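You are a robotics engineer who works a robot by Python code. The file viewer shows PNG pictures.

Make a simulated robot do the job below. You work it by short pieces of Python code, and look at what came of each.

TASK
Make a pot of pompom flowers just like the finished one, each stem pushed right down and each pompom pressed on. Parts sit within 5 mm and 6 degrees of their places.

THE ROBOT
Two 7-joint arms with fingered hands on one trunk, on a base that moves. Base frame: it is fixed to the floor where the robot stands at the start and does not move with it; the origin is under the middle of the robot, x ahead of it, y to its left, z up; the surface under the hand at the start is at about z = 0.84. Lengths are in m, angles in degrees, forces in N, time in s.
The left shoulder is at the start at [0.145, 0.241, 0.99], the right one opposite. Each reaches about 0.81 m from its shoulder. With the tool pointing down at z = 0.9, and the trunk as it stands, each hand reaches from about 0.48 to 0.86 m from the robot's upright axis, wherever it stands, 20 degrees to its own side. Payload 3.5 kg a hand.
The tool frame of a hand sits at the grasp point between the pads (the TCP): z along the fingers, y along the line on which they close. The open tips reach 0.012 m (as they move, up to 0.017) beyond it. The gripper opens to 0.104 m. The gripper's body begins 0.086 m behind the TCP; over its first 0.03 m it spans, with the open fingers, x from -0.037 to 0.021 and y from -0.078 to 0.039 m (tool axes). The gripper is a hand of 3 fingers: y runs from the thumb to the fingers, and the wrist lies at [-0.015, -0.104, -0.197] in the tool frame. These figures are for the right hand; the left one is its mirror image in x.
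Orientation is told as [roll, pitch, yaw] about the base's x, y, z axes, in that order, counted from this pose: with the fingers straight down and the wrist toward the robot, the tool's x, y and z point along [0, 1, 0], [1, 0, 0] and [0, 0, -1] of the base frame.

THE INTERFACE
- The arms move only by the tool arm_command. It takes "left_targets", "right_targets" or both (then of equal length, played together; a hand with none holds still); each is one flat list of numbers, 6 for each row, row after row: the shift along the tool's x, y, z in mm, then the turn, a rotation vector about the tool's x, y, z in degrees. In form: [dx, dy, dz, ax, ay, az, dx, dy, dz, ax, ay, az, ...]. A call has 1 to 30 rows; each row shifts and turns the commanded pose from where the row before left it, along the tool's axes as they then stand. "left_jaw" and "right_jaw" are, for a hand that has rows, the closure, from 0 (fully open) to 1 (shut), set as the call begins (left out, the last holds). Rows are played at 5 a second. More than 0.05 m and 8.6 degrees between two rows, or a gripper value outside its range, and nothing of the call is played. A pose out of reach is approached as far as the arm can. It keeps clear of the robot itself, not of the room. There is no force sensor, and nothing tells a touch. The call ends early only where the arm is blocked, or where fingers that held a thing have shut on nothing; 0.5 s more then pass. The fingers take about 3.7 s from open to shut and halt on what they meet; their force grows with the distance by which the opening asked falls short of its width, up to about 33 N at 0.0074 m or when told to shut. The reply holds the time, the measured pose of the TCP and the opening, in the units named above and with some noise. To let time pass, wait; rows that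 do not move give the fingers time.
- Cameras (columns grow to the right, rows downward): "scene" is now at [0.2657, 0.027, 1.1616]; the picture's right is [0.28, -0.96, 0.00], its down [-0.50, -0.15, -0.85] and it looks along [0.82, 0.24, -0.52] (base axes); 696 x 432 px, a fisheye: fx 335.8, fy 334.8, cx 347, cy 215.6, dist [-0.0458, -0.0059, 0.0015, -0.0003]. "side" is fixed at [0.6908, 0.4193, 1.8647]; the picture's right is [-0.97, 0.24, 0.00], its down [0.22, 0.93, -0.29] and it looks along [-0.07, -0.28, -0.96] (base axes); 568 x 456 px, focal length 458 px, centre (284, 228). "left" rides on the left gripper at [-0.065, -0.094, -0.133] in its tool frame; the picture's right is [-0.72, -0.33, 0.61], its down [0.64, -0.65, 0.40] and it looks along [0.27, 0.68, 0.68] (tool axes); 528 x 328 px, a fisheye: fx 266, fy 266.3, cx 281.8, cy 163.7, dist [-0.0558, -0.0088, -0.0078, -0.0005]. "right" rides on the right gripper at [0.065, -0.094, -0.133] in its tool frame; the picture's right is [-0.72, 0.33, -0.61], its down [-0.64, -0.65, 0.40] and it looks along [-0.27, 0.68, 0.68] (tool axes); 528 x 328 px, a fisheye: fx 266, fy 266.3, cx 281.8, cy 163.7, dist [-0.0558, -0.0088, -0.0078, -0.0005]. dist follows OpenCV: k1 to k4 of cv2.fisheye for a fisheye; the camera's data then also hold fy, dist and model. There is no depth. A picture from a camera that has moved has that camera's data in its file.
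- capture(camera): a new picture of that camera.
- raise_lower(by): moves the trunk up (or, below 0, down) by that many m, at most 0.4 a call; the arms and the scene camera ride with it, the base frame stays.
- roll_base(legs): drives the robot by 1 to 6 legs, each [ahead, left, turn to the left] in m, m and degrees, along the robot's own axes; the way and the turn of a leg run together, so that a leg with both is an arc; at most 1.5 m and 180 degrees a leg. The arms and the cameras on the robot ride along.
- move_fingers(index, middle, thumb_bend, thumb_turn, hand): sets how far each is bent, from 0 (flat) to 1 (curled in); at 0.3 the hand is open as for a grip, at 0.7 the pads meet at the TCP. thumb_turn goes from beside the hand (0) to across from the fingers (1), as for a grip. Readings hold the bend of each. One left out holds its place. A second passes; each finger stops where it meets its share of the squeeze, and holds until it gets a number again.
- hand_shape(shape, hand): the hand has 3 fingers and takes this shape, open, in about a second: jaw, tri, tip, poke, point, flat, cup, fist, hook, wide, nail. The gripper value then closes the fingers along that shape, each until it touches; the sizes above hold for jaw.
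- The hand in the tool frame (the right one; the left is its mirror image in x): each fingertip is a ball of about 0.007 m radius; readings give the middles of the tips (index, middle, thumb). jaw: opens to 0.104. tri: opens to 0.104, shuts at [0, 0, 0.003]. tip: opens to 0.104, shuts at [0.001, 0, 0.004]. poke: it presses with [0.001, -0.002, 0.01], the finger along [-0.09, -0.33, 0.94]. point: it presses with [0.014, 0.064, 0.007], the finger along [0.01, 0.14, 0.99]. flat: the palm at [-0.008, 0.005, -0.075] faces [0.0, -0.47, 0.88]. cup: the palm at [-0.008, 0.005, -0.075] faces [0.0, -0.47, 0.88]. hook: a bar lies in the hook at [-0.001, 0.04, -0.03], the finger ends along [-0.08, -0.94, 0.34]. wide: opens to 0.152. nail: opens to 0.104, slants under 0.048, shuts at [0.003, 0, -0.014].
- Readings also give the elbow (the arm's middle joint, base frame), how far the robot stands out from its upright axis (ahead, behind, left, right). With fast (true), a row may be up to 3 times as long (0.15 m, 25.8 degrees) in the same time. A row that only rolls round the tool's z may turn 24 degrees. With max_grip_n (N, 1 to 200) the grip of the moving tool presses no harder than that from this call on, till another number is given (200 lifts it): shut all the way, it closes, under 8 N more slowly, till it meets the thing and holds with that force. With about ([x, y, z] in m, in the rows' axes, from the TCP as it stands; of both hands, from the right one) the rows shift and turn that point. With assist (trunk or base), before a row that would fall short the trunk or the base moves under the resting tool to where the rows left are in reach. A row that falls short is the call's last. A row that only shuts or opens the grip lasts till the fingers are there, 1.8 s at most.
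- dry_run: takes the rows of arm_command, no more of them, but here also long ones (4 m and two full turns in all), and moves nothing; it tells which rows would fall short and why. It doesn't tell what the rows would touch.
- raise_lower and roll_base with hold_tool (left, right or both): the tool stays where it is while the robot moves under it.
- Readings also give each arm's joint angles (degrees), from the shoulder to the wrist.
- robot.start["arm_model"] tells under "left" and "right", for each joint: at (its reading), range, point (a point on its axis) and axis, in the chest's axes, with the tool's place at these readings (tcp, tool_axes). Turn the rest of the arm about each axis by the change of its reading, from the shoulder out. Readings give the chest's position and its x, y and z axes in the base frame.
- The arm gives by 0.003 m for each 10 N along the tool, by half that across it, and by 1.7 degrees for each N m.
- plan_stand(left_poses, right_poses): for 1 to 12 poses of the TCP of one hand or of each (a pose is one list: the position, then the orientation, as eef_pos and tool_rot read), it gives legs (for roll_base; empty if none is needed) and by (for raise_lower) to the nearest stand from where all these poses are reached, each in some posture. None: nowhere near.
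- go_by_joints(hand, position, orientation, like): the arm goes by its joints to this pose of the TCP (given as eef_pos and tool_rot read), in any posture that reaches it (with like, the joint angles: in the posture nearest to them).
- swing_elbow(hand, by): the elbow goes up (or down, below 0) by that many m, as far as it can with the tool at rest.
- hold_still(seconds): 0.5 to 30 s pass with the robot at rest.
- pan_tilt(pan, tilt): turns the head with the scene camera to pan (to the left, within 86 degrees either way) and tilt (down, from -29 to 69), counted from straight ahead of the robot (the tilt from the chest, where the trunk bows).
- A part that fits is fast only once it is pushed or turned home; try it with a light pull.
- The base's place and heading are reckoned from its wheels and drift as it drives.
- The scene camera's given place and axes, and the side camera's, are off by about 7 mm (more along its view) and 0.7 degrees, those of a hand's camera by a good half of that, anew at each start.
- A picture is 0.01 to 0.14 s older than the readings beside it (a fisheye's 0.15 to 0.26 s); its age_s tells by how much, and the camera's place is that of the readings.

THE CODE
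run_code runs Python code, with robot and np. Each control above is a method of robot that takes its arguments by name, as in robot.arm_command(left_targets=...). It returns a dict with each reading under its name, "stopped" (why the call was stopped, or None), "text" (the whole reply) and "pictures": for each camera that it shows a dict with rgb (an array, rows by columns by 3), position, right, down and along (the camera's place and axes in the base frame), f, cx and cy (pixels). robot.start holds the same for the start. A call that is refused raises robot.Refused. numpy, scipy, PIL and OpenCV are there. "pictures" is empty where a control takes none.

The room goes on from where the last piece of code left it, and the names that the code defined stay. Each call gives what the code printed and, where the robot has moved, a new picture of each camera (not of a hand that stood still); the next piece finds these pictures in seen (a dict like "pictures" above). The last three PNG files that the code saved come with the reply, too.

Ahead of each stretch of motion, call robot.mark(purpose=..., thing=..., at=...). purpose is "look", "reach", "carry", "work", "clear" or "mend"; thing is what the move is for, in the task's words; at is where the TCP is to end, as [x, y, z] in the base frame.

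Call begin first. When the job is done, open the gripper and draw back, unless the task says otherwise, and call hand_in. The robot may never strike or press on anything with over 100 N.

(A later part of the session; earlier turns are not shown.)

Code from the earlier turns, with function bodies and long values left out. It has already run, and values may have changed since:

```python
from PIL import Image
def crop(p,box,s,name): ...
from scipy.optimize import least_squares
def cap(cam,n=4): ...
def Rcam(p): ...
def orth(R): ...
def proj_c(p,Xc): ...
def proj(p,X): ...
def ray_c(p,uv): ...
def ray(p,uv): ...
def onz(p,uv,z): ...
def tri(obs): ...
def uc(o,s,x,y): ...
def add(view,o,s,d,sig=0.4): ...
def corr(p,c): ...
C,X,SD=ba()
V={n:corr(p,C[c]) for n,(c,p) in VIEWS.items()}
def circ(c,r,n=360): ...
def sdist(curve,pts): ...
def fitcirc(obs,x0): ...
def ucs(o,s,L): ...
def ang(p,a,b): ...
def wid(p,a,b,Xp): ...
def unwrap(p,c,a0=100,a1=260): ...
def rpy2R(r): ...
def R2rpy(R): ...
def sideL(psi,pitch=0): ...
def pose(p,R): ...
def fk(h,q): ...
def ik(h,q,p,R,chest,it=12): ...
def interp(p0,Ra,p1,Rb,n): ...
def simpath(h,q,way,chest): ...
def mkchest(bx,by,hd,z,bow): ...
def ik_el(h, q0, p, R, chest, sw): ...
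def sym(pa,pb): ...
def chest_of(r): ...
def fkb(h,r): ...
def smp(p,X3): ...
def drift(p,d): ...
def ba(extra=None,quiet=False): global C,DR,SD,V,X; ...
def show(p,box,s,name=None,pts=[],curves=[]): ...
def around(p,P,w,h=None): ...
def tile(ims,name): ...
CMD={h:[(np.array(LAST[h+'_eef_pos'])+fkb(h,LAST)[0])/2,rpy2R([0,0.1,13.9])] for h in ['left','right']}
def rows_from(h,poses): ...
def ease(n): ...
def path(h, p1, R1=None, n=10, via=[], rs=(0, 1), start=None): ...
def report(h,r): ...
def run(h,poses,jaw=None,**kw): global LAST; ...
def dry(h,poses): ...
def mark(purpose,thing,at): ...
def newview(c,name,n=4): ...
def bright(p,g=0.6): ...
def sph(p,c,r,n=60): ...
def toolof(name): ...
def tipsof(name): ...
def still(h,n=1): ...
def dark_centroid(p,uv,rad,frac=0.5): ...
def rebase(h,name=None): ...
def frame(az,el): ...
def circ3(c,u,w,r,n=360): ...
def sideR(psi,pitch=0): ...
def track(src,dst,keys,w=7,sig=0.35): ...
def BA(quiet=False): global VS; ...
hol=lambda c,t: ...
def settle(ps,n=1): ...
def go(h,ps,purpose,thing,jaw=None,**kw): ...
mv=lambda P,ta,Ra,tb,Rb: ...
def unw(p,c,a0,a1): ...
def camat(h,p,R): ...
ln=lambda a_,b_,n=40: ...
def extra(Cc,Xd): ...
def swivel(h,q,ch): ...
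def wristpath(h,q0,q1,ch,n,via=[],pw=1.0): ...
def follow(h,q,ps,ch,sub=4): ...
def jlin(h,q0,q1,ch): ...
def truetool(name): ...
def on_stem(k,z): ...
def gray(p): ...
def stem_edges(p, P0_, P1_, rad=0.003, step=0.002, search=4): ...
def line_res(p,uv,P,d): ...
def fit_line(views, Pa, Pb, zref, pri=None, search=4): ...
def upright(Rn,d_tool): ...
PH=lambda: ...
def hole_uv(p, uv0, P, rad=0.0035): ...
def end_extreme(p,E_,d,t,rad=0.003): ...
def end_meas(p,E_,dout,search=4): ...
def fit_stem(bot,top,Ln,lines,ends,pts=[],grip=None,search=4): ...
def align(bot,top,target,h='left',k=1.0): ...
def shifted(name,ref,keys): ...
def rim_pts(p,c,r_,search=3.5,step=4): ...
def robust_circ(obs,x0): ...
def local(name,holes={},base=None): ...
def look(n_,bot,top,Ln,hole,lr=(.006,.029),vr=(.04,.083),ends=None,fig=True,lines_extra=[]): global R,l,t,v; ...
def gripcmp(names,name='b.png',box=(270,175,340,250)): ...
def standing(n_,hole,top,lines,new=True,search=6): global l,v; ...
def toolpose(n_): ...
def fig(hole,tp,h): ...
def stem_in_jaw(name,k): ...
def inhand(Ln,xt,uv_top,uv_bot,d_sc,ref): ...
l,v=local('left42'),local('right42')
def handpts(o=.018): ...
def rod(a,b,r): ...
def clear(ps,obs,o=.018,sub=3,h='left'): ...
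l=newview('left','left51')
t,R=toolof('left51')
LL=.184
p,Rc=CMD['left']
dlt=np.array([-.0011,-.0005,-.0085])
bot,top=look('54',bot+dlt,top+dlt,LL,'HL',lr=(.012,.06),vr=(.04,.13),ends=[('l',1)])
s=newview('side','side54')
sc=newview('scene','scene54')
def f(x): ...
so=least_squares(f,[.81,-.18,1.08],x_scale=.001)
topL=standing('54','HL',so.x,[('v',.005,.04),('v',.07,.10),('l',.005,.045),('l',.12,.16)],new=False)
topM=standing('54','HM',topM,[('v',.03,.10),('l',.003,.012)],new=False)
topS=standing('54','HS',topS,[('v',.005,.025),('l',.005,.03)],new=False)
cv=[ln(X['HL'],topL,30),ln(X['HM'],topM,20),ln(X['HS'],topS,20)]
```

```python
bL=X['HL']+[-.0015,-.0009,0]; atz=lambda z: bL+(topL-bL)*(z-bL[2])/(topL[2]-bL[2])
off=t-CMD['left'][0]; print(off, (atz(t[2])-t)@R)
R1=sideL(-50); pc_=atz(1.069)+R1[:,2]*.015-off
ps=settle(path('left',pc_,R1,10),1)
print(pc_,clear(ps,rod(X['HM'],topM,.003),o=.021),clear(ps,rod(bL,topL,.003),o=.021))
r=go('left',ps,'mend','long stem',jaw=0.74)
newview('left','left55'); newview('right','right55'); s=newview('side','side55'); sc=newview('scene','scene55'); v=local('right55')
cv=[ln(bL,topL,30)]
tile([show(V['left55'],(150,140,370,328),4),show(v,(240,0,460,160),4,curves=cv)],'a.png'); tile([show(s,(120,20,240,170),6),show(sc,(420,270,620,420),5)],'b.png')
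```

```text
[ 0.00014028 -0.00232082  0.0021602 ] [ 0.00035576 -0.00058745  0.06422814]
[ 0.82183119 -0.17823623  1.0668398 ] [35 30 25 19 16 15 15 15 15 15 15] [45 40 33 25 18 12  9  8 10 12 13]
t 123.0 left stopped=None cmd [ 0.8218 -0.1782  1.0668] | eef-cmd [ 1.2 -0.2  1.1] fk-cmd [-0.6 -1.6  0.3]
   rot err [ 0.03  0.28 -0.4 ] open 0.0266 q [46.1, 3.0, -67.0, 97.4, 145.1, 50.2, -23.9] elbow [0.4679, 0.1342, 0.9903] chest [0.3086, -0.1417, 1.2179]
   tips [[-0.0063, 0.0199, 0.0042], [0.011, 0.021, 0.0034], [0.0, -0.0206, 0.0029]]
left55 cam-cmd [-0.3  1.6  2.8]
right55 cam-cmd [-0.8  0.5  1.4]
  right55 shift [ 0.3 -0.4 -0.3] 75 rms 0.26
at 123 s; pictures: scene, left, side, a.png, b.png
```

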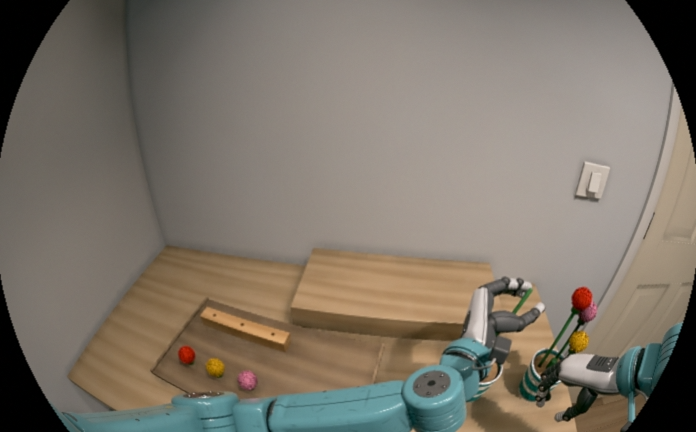

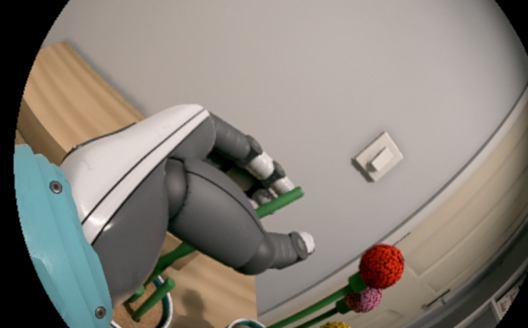

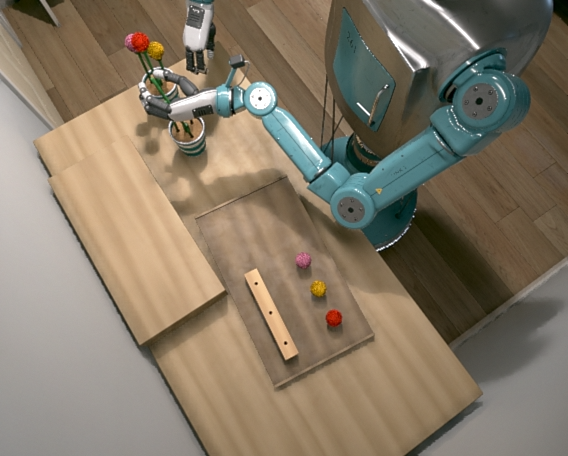

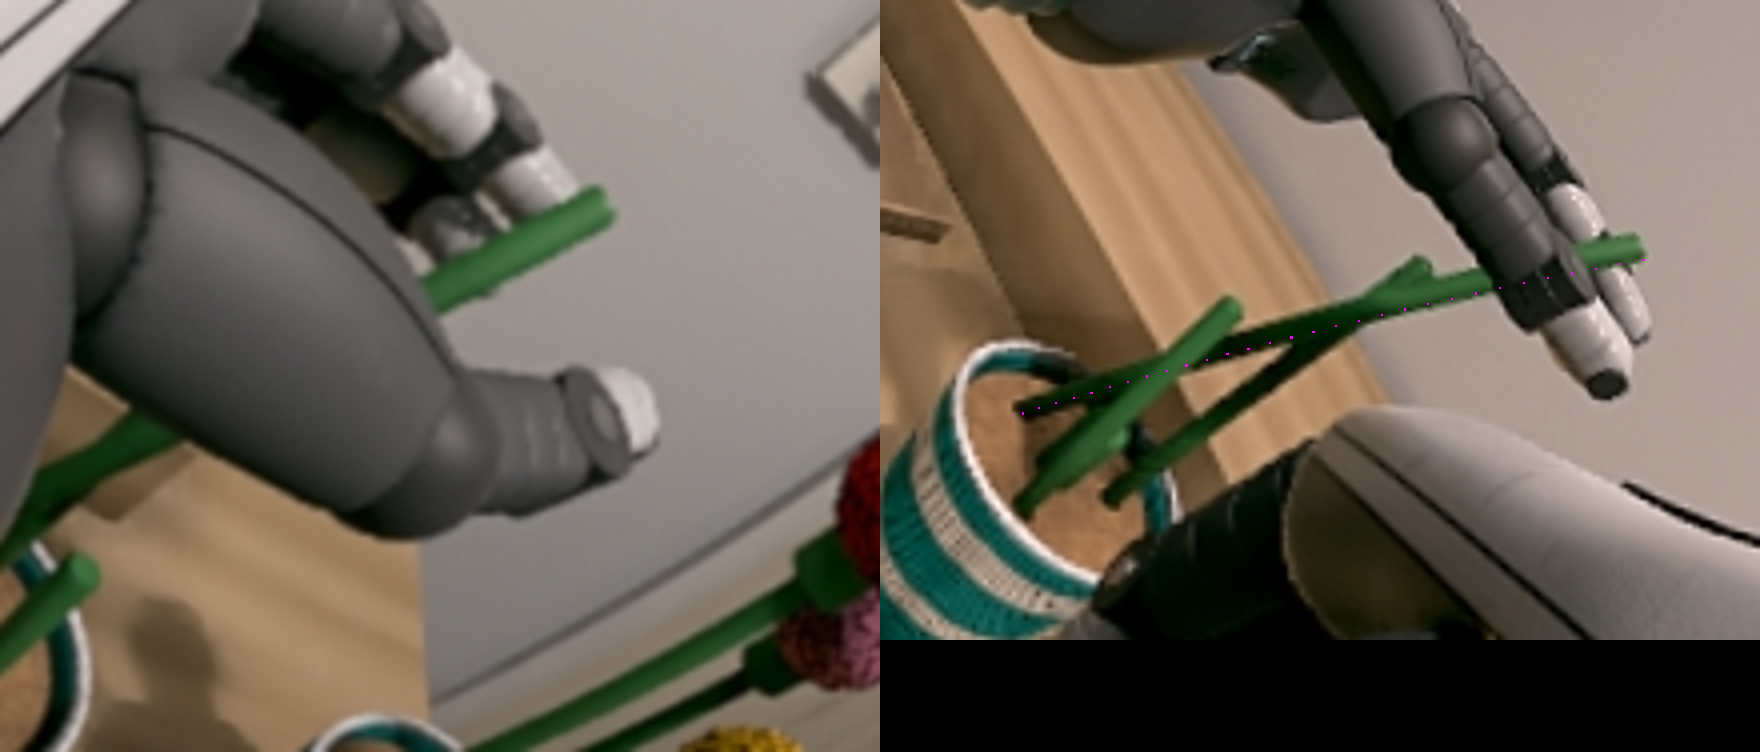

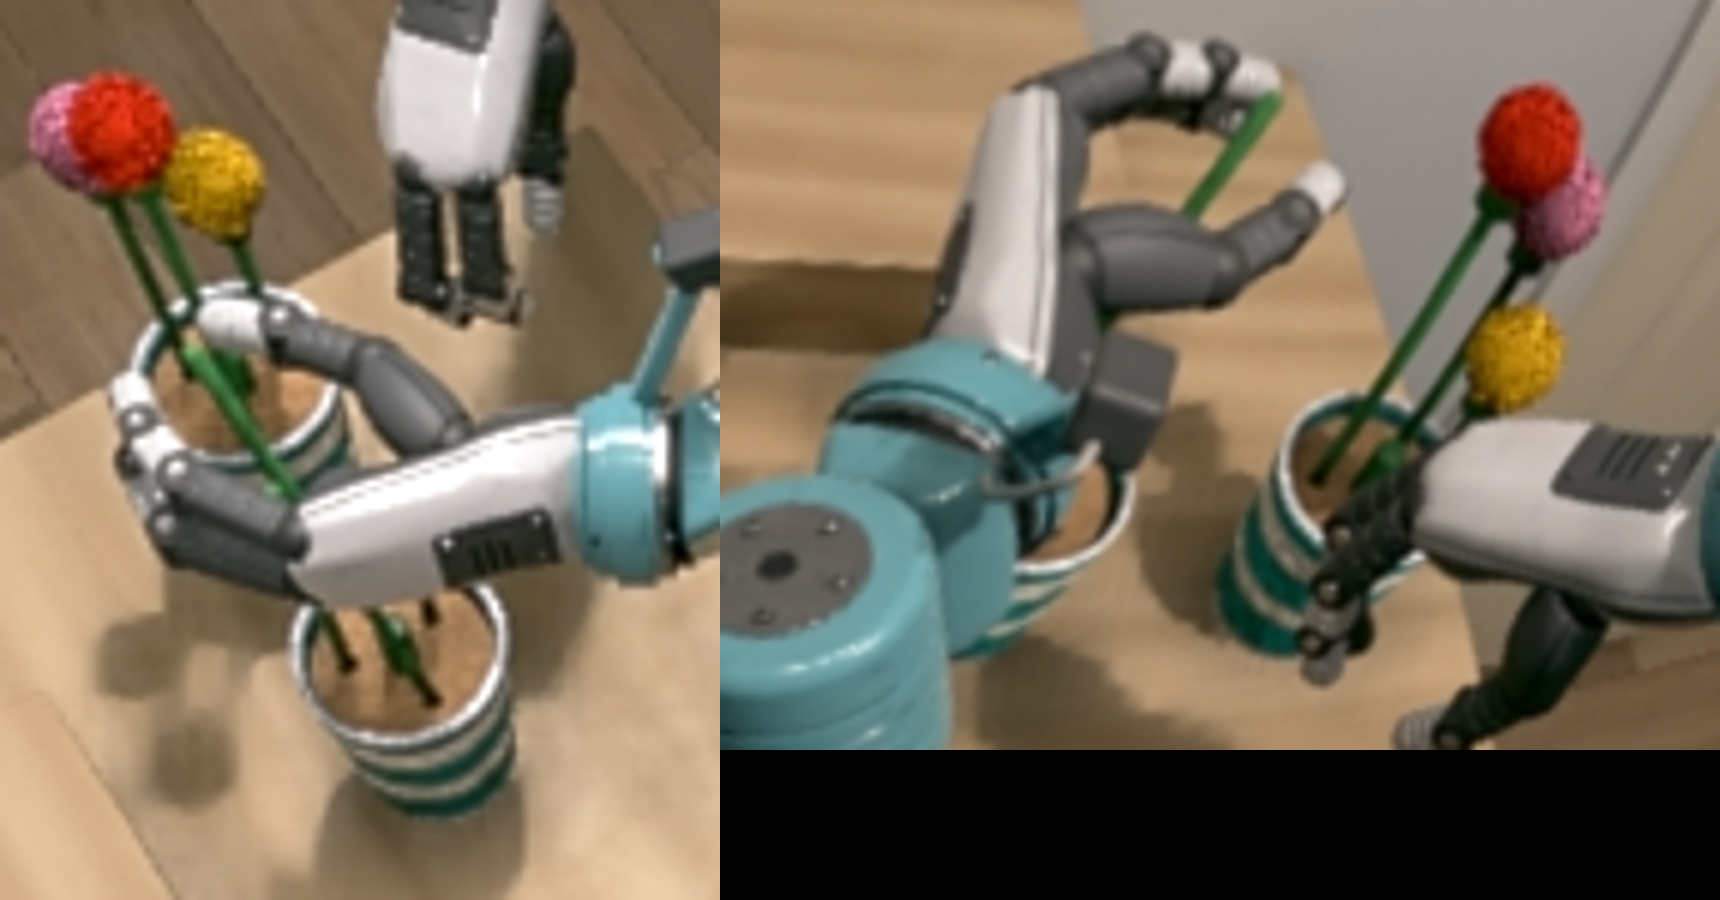

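```python
bx=around(v,X['HL']+[0,0,.01],26)
tile([show(bright(V['right53'],.6),bx,10),show(bright(V['right54'],.6),bx,10),show(bright(V['right55'],.5),bx,10)],'a.png')
bx=around(s,X['HL']+[0,0,.01],18)
tile([show(bright(V['side49'],.6),bx,16),show(bright(V['side55'],.6),bx,16)],'b.png')
```

```text
at 123 s; pictures: a.png, b.png
```

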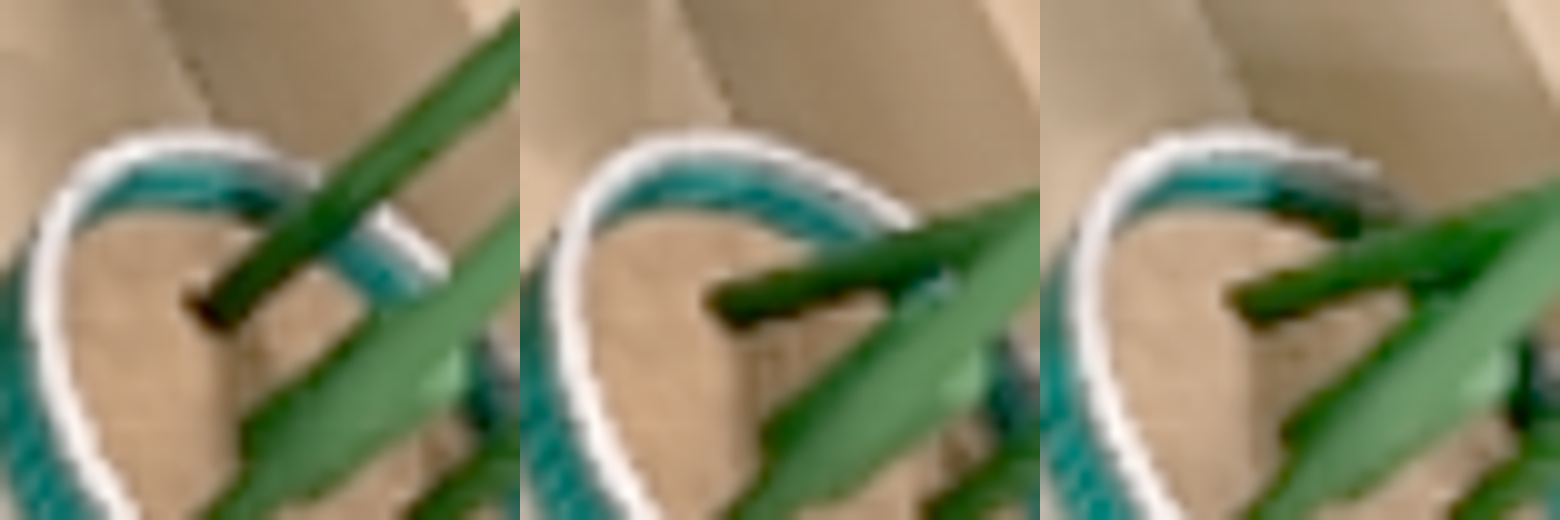

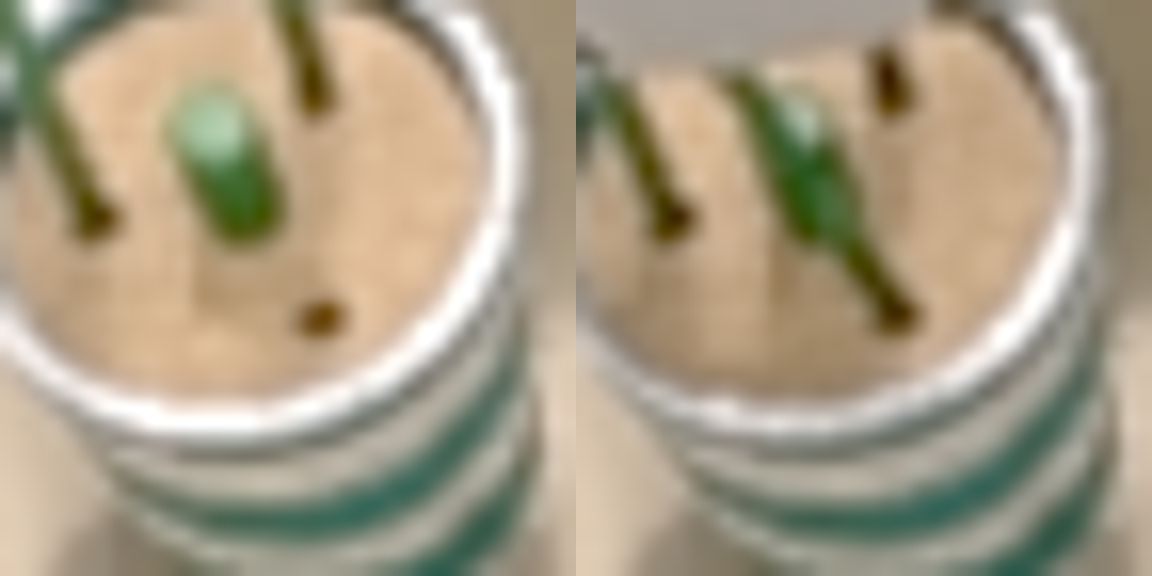

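```python
def quick(n_,box_l=(150,140,370,328),box_v=(240,0,460,160),side=True):
    global v,s,sc
    newview('left','left'+n_); newview('right','right'+n_); v=local('right'+n_)
    tile([show(bright(V['left'+n_],.8),box_l,4),show(bright(v,.8),box_v,4,curves=[ln(X[k],X[k]+[0,0,.16],33) for k in ['HS','HM','HL']])],'a.png')
    if side:
        s=newview('side','side'+n_); sc=newview('scene','scene'+n_); tile([show(s,(120,20,240,170),6),show(sc,(420,270,620,420),5)],'b.png')
r=go('left',still('left',1),'mend','long stem',jaw=1.0,max_grip_n=4)
quick('56')
```

```text
t 124.5 left stopped=None cmd [ 0.8218 -0.1782  1.0668] | eef-cmd [ 1.2 -0.1  0.9] fk-cmd [-0.6 -1.5  0.3]
   rot err [ 0.09  0.2  -0.4 ] open 0.0 q [46.1, 3.0, -67.0, 97.4, 145.1, 50.2, -23.9] elbow [0.4705, 0.1361, 0.9904] chest [0.3086, -0.1416, 1.2179]
   tips [[-0.0056, 0.0054, 0.0047], [0.0109, 0.0038, 0.0046], [0.0006, -0.0068, 0.0029]]
left56 cam-cmd [-0.2  1.7  2.6]
right56 cam-cmd [-0.7  0.6  1.3]
  right56 shift [ 0.1 -0.6  0.3] 82 rms 0.13
at 125 s; pictures: scene, left, side, a.png, b.png
```

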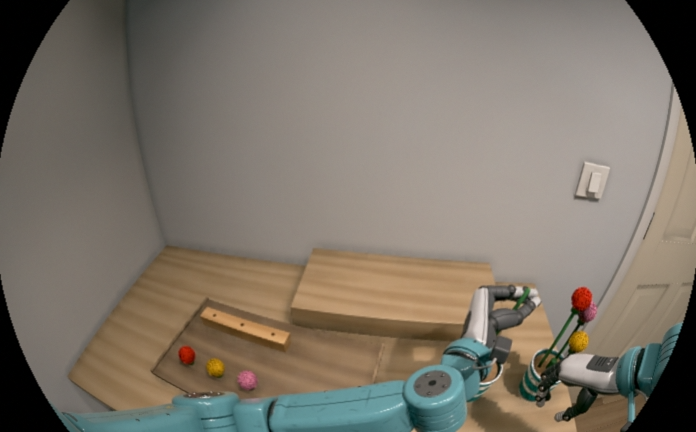

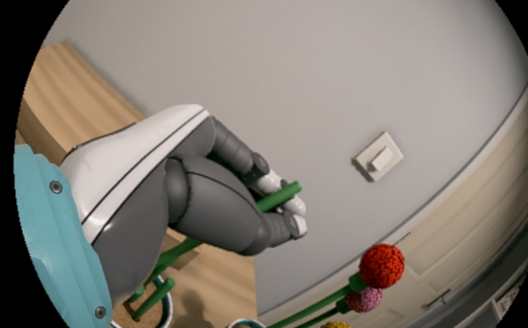

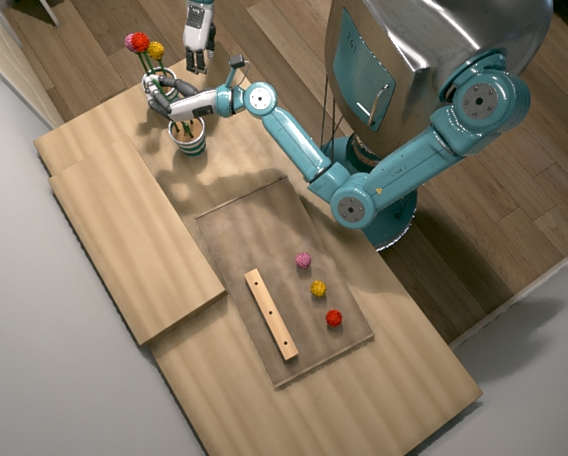

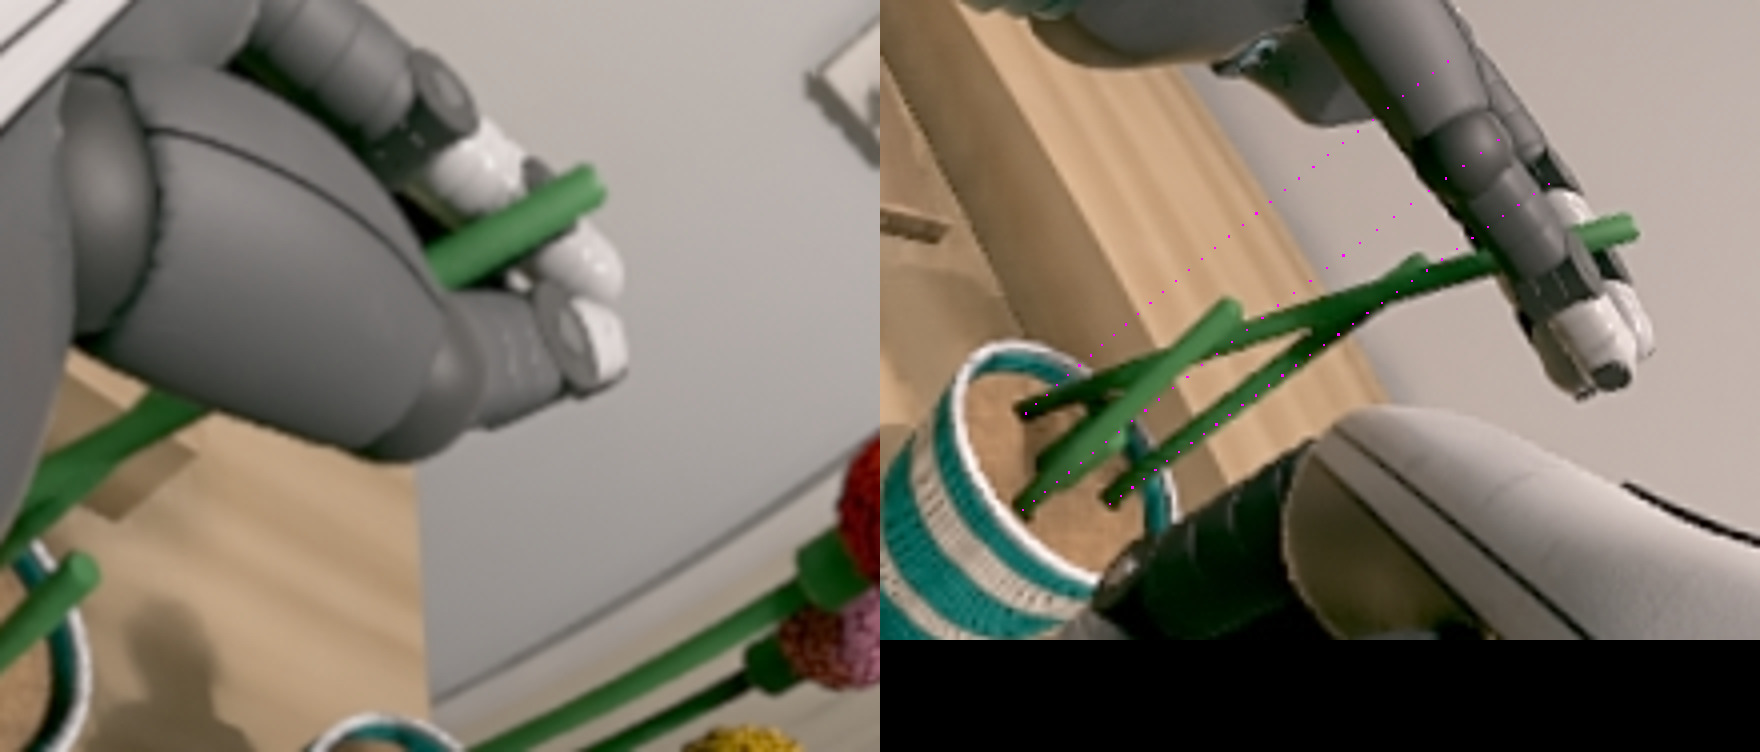

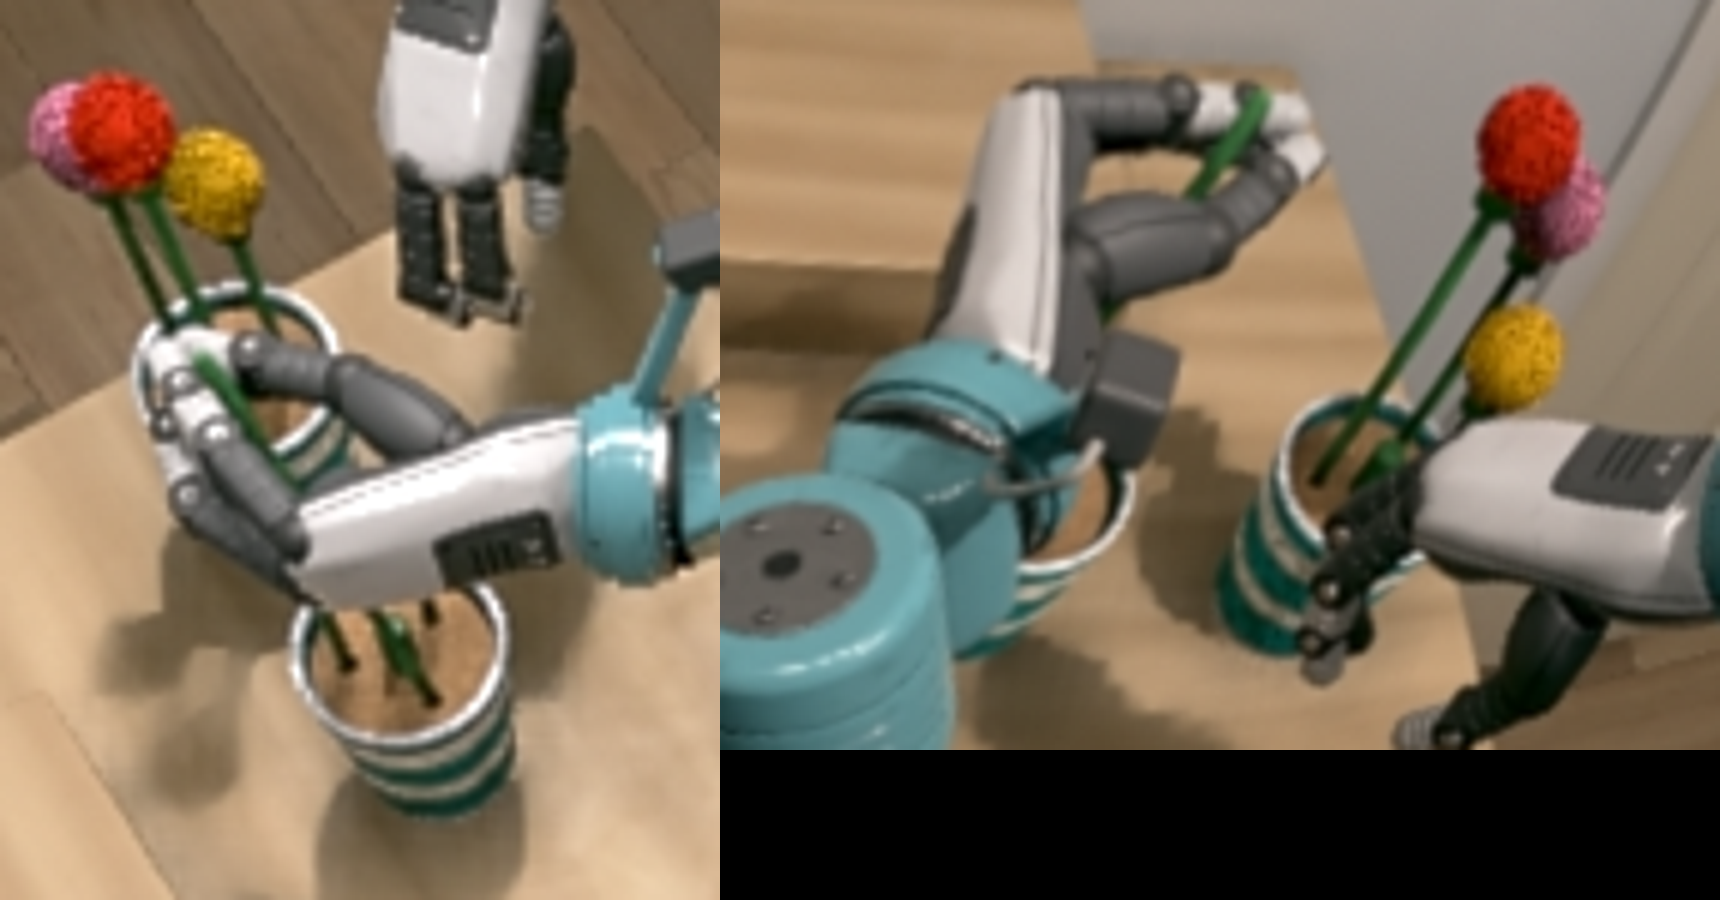

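```python
p,Rc=CMD['left']; p1=np.r_[(X['HL']+Rc[:,2]*.009-off)[:2],1.060]
ps=settle(path('left',p1,Rc,10,via=[np.r_[(p[:2]+2*p1[:2])/3,p[2]]]),2)
print(clear(ps,rod(X['HM'],topM,.003),o=.006))
r=go('left',ps,'mend','long stem')
quick('57')
```

```text
[ 9  8  6  5  4  4  4  7 10 13 15 15]
t 127.3 left stopped=None cmd [ 0.7837 -0.1294  1.06  ] | eef-cmd [0.4 0.9 0.9] fk-cmd [-0.3 -1.1  1.2]
   rot err [ 0.03  0.28 -0.4 ] open 0.0 q [41.6, 13.8, -66.3, 110.6, 145.9, 51.4, -24.9] elbow [0.4354, 0.186, 0.9752] chest [0.3086, -0.1416, 1.2179]
   tips [[-0.006, 0.001, 0.0046], [0.011, -0.0002, 0.0034], [0.0012, -0.007, 0.002]]
left57 cam-cmd [0.2 1.  1.6]
right57 cam-cmd [-0.7  0.6  1.3]
  right57 shift [ 0.2 -0.5  0.1] 80 rms 0.13
at 127 s; pictures: scene, left, side, a.png, b.png
```

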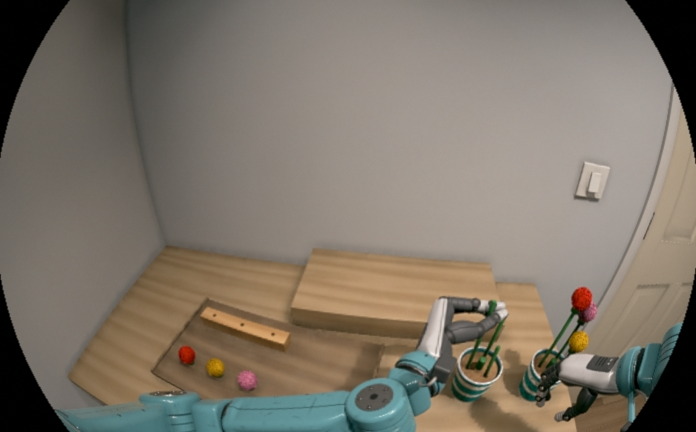

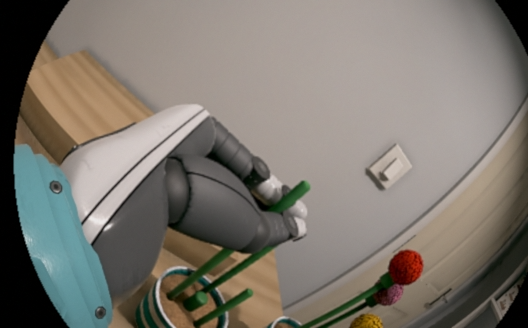

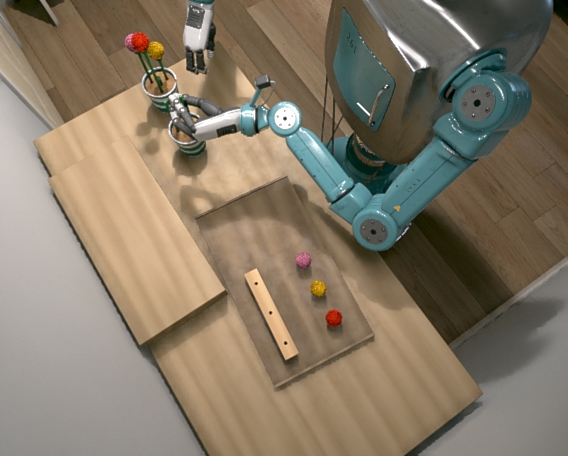

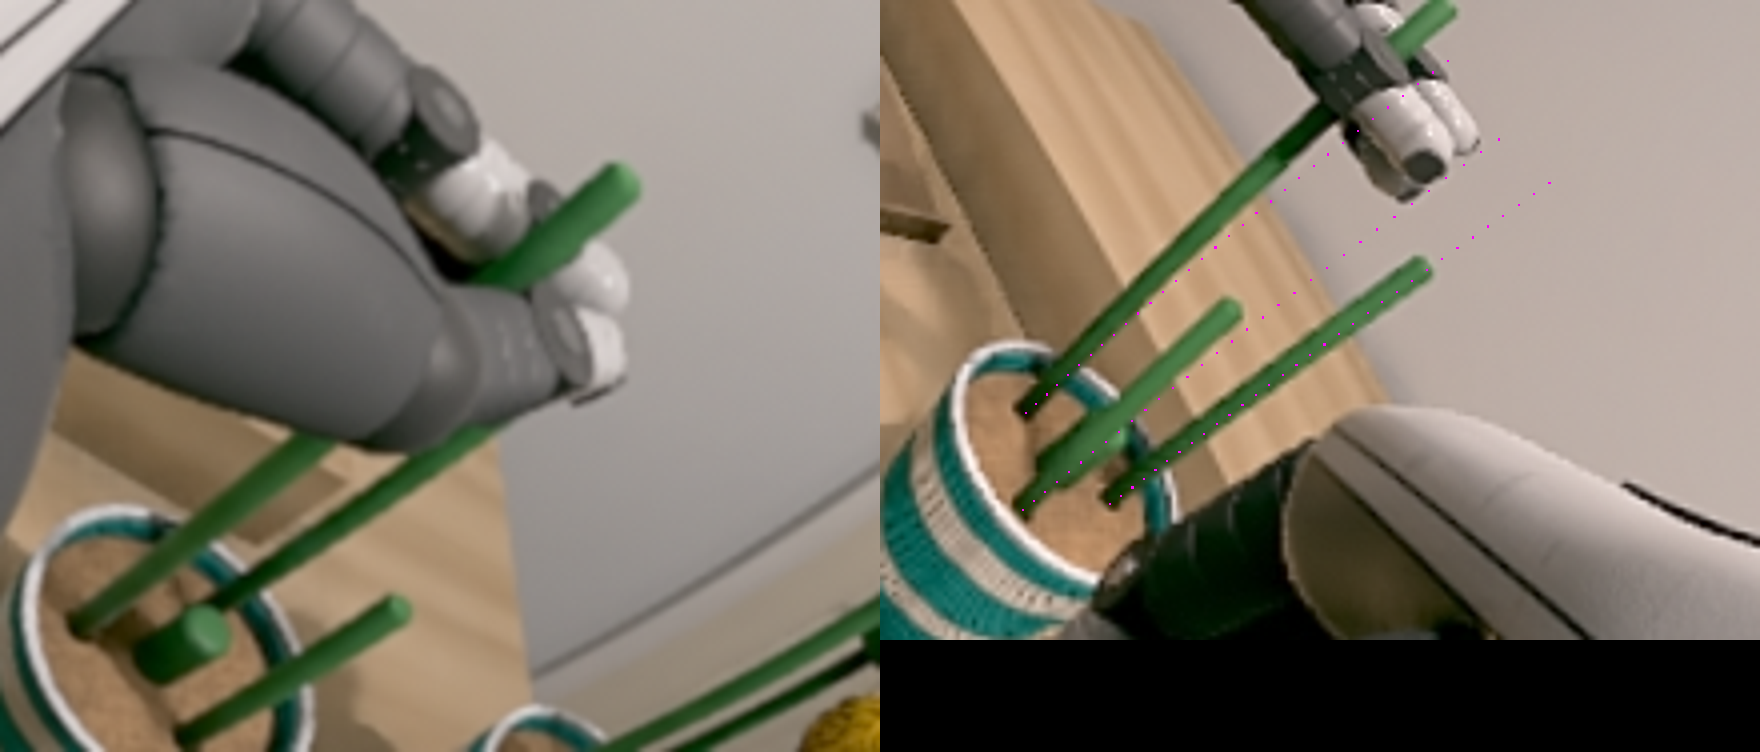

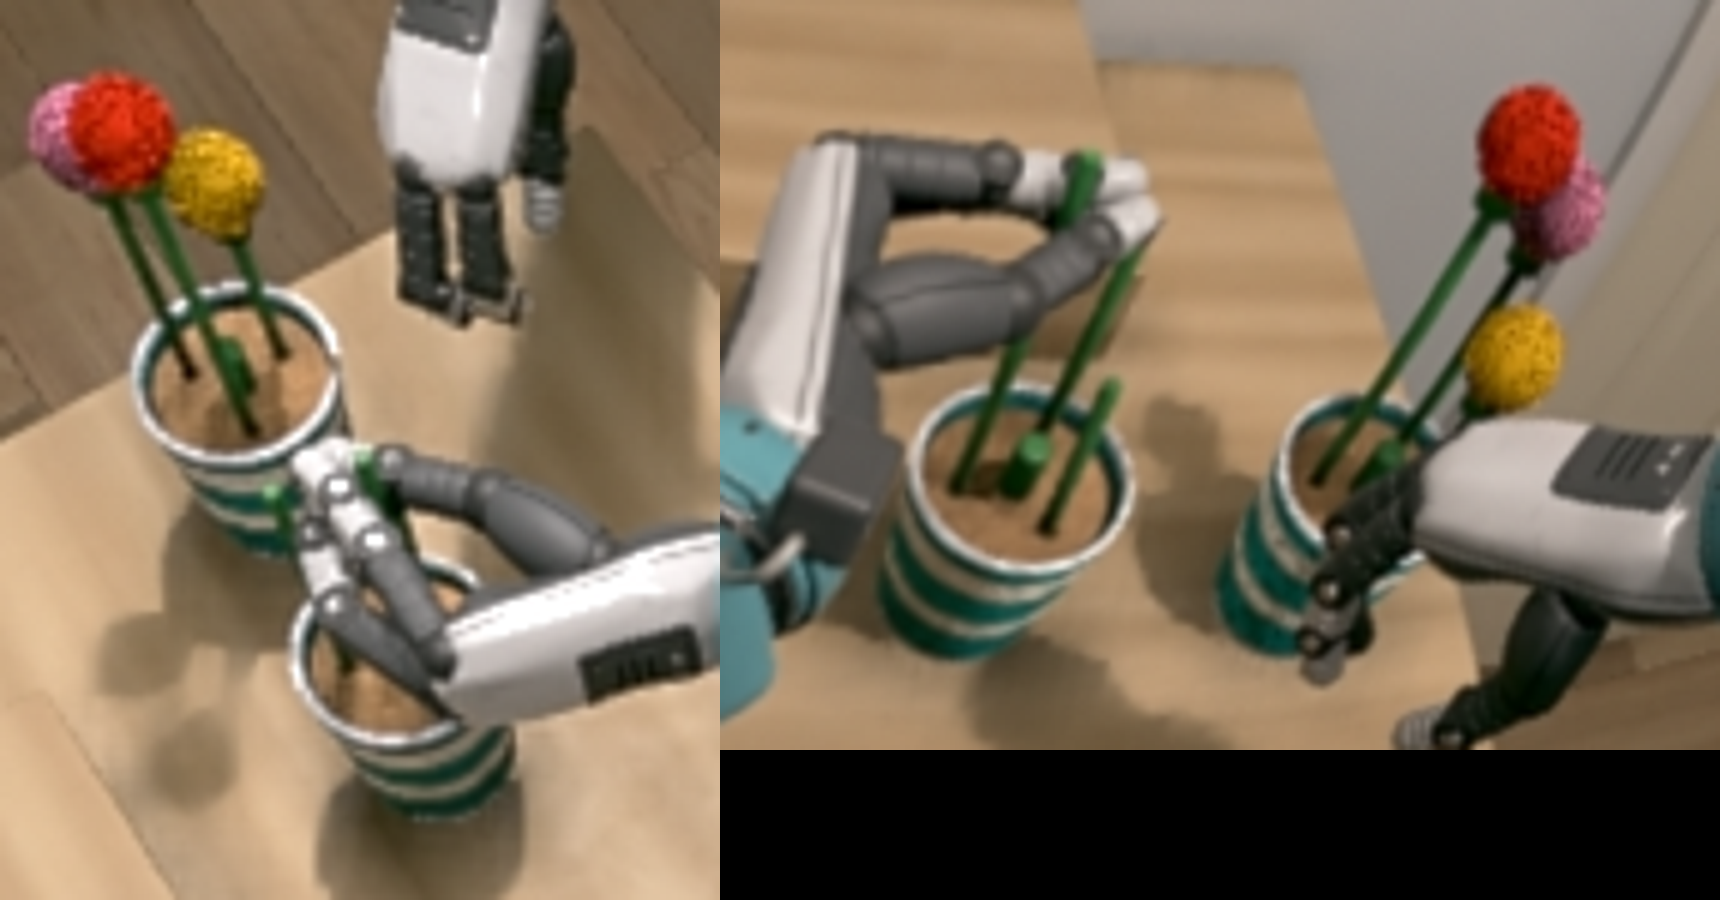

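```python
l=local('left57')
tp,e=tri([(l,[150+625/4-.5,140+180/4-.5]),(v,[240+(1447-880)/4-.5,8/4-.5]),(sc,[420+(1092-720)/5-.5,270+158/5-.5])]); print(tp,e)
topL=standing('57','HL',tp,[('v',.05,.14),('l',.09,.15)],new=False)
t,R=toolof('left57'); t=t+l['position']-V['left57']['position']; print((topL-t)@R, t-CMD['left'][0])
```

```text
left57 shift [ 0.8 -1.6  0.2] 62 rms 0.4
[ 0.76962331 -0.11921907  1.08830408] [array([-0.57,  0.19]), array([ 0.46, -0.54]), array([ 0.84, -0.23])]
  left57 shift [ 0.8 -1.6  0.2] 62 rms 0.4
  right57 shift [ 0.2 -0.5  0.1] 80 rms 0.13
top [ 0.7689 -0.1189  1.0895] length over plug 171.5 tilt [-2.8  1.8] foot [-0.6  0.6  0. ] [-0.6  2.2] [60, 29]
[-0.0283047  -0.00393982 -0.01921537] [ 0.0004001  -0.00176891  0.00108086]
at 127 s; pictures: none, as the robot has not moved
```

```python
p,Rc=CMD['left']; dlt=np.array([.0065,-.0043,-.012])
r=go('left',settle(path('left',p+dlt,Rc,5,via=[p+dlt*[1,1,.15]]),1),'mend','long stem')
quick('58',side=False)
topL=standing('58','HL',topL+dlt*[1.2,1.2,1],[('v',.05,.13),('l',.09,.14)],new=False)
```

```text
t 128.6 left stopped=None cmd [ 0.7902 -0.1337  1.048 ] | eef-cmd [-0.4  0.3  0.2] fk-cmd [-1.2 -2.   0.3]
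   rot err [ 0.03  0.28 -0.4 ] open 0.0 q [40.8, 12.6, -66.5, 107.4, 143.6, 49.4, -23.1] elbow [0.4347, 0.1752, 0.9741] chest [0.3086, -0.1416, 1.2179]
   tips [[-0.006, 0.001, 0.0046], [0.011, -0.0002, 0.0034], [-0.0003, -0.007, 0.0038]]
left58 cam-cmd [-2.2 -0.2  0.8]
right58 cam-cmd [-0.7  0.6  1.3]
  right58 shift [ 0.2 -0.5  0.1] 82 rms 0.14
  left58 shift [ 2.2 -0.7  1.1] 69 rms 0.26
  right58 shift [ 0.2 -0.5  0.1] 82 rms 0.14
top [ 0.7743 -0.1245  1.0776] length over plug 159.4 tilt [-1.1 -0.1] foot [-0.5  0.7  0. ] [-0.3  0.7] [53, 23]
at 129 s; pictures: scene, left, side, a.png
```

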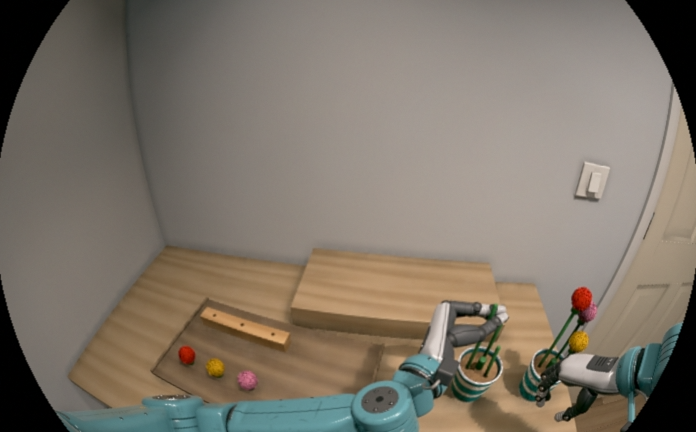

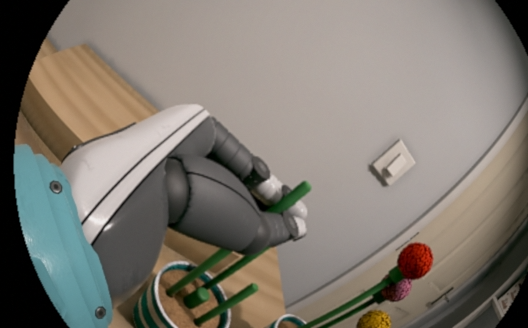

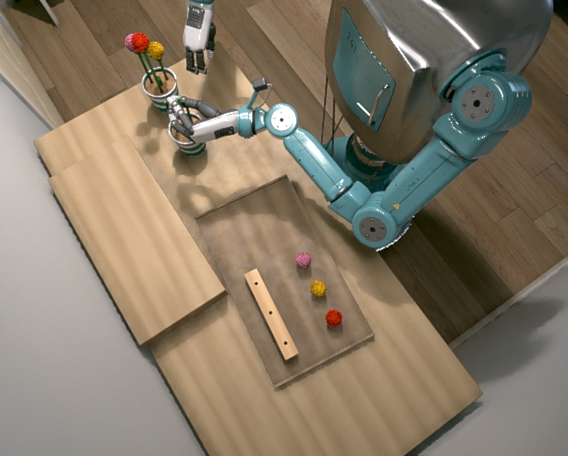

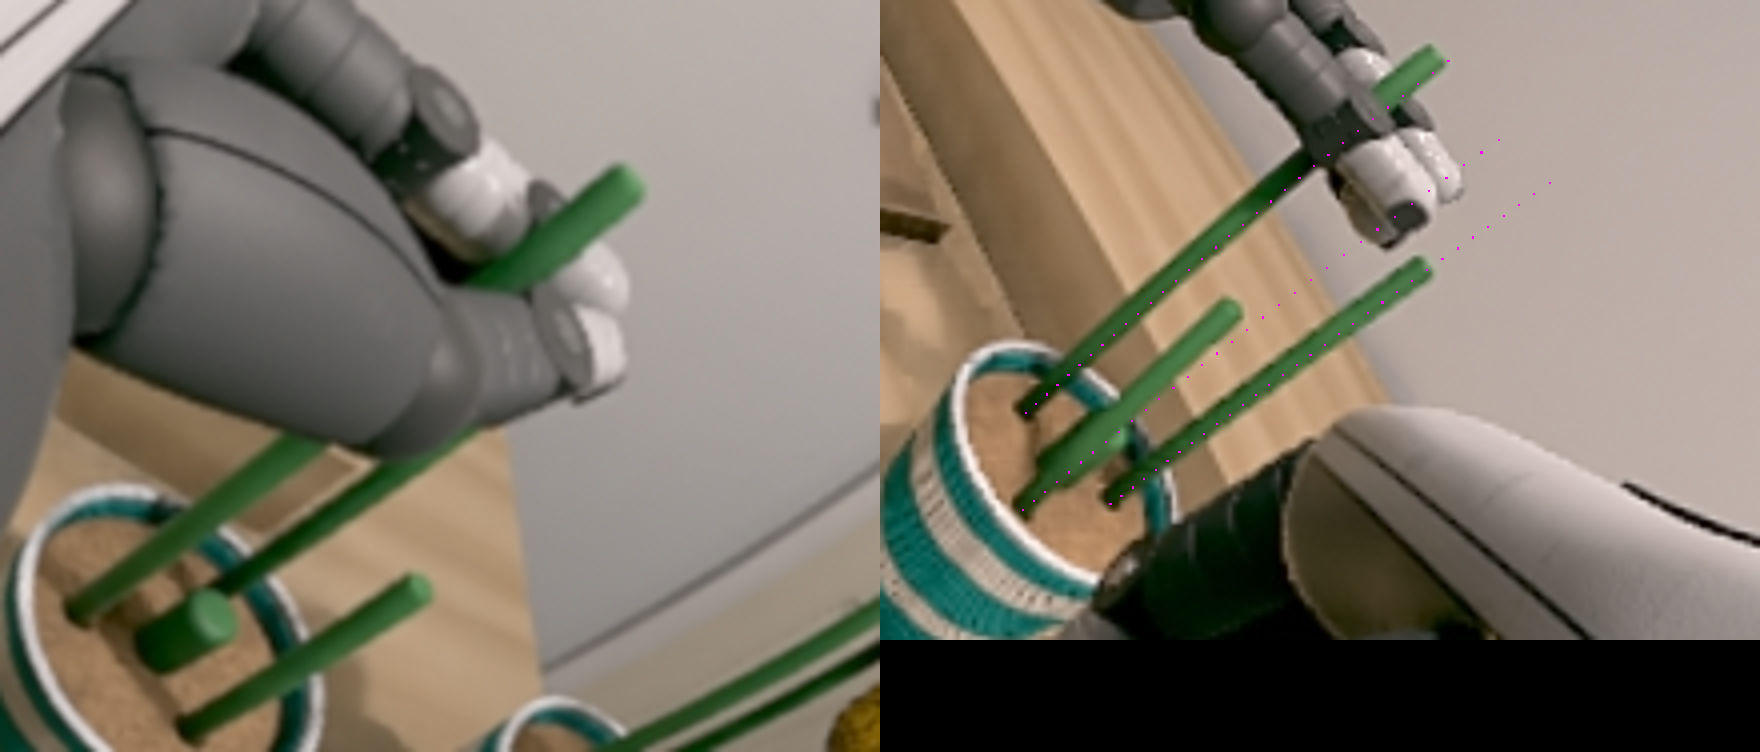

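```python
p,Rc=CMD['left']; dlt=np.array([.0025,0,-.0085])
r=go('left',settle(path('left',p+dlt,Rc,6,via=[p+dlt*[1,1,.15]]),2),'work','long stem',jaw=1.0,max_grip_n=14)
quick('59',side=False)
topL=standing('59','HL',topL+[.003,0,-.004],[('v',.05,.13),('l',.09,.14)],new=False)
gripcmp(['left58','left59'],'b.png',box=(255,170,325,250))
```

```text
t 130.7 left stopped=None cmd [ 0.7927 -0.1337  1.0395] | eef-cmd [-0.2 -1.   0.2] fk-cmd [-0.8 -2.  -0.1]
   rot err [ 0.03  0.28 -0.4 ] open 0.0 q [40.2, 12.4, -66.5, 105.7, 142.1, 48.0, -21.9] elbow [0.4308, 0.1767, 0.9701] chest [0.3086, -0.1416, 1.2179]
   tips [[-0.0081, 0.0027, 0.0043], [0.0107, 0.0011, 0.0029], [0.0002, -0.0031, 0.0022]]
left59 cam-cmd [1.1 0.1 1.7]
right59 cam-cmd [-0.7  0.6  1.3]
  right59 shift [ 0.2 -0.4  0.1] 82 rms 0.13
  left59 shift [-0.6 -1.5 -0.5] 71 rms 0.17
  right59 shift [ 0.2 -0.4  0.1] 82 rms 0.13
top [ 0.7812 -0.1184  1.0744] length over plug 156.3 tilt [1.  2.1] foot [0.3 0.7 0. ] [-0.5  2.3] [53, 23]
at 131 s; pictures: scene, left, side, a.png, b.png
```

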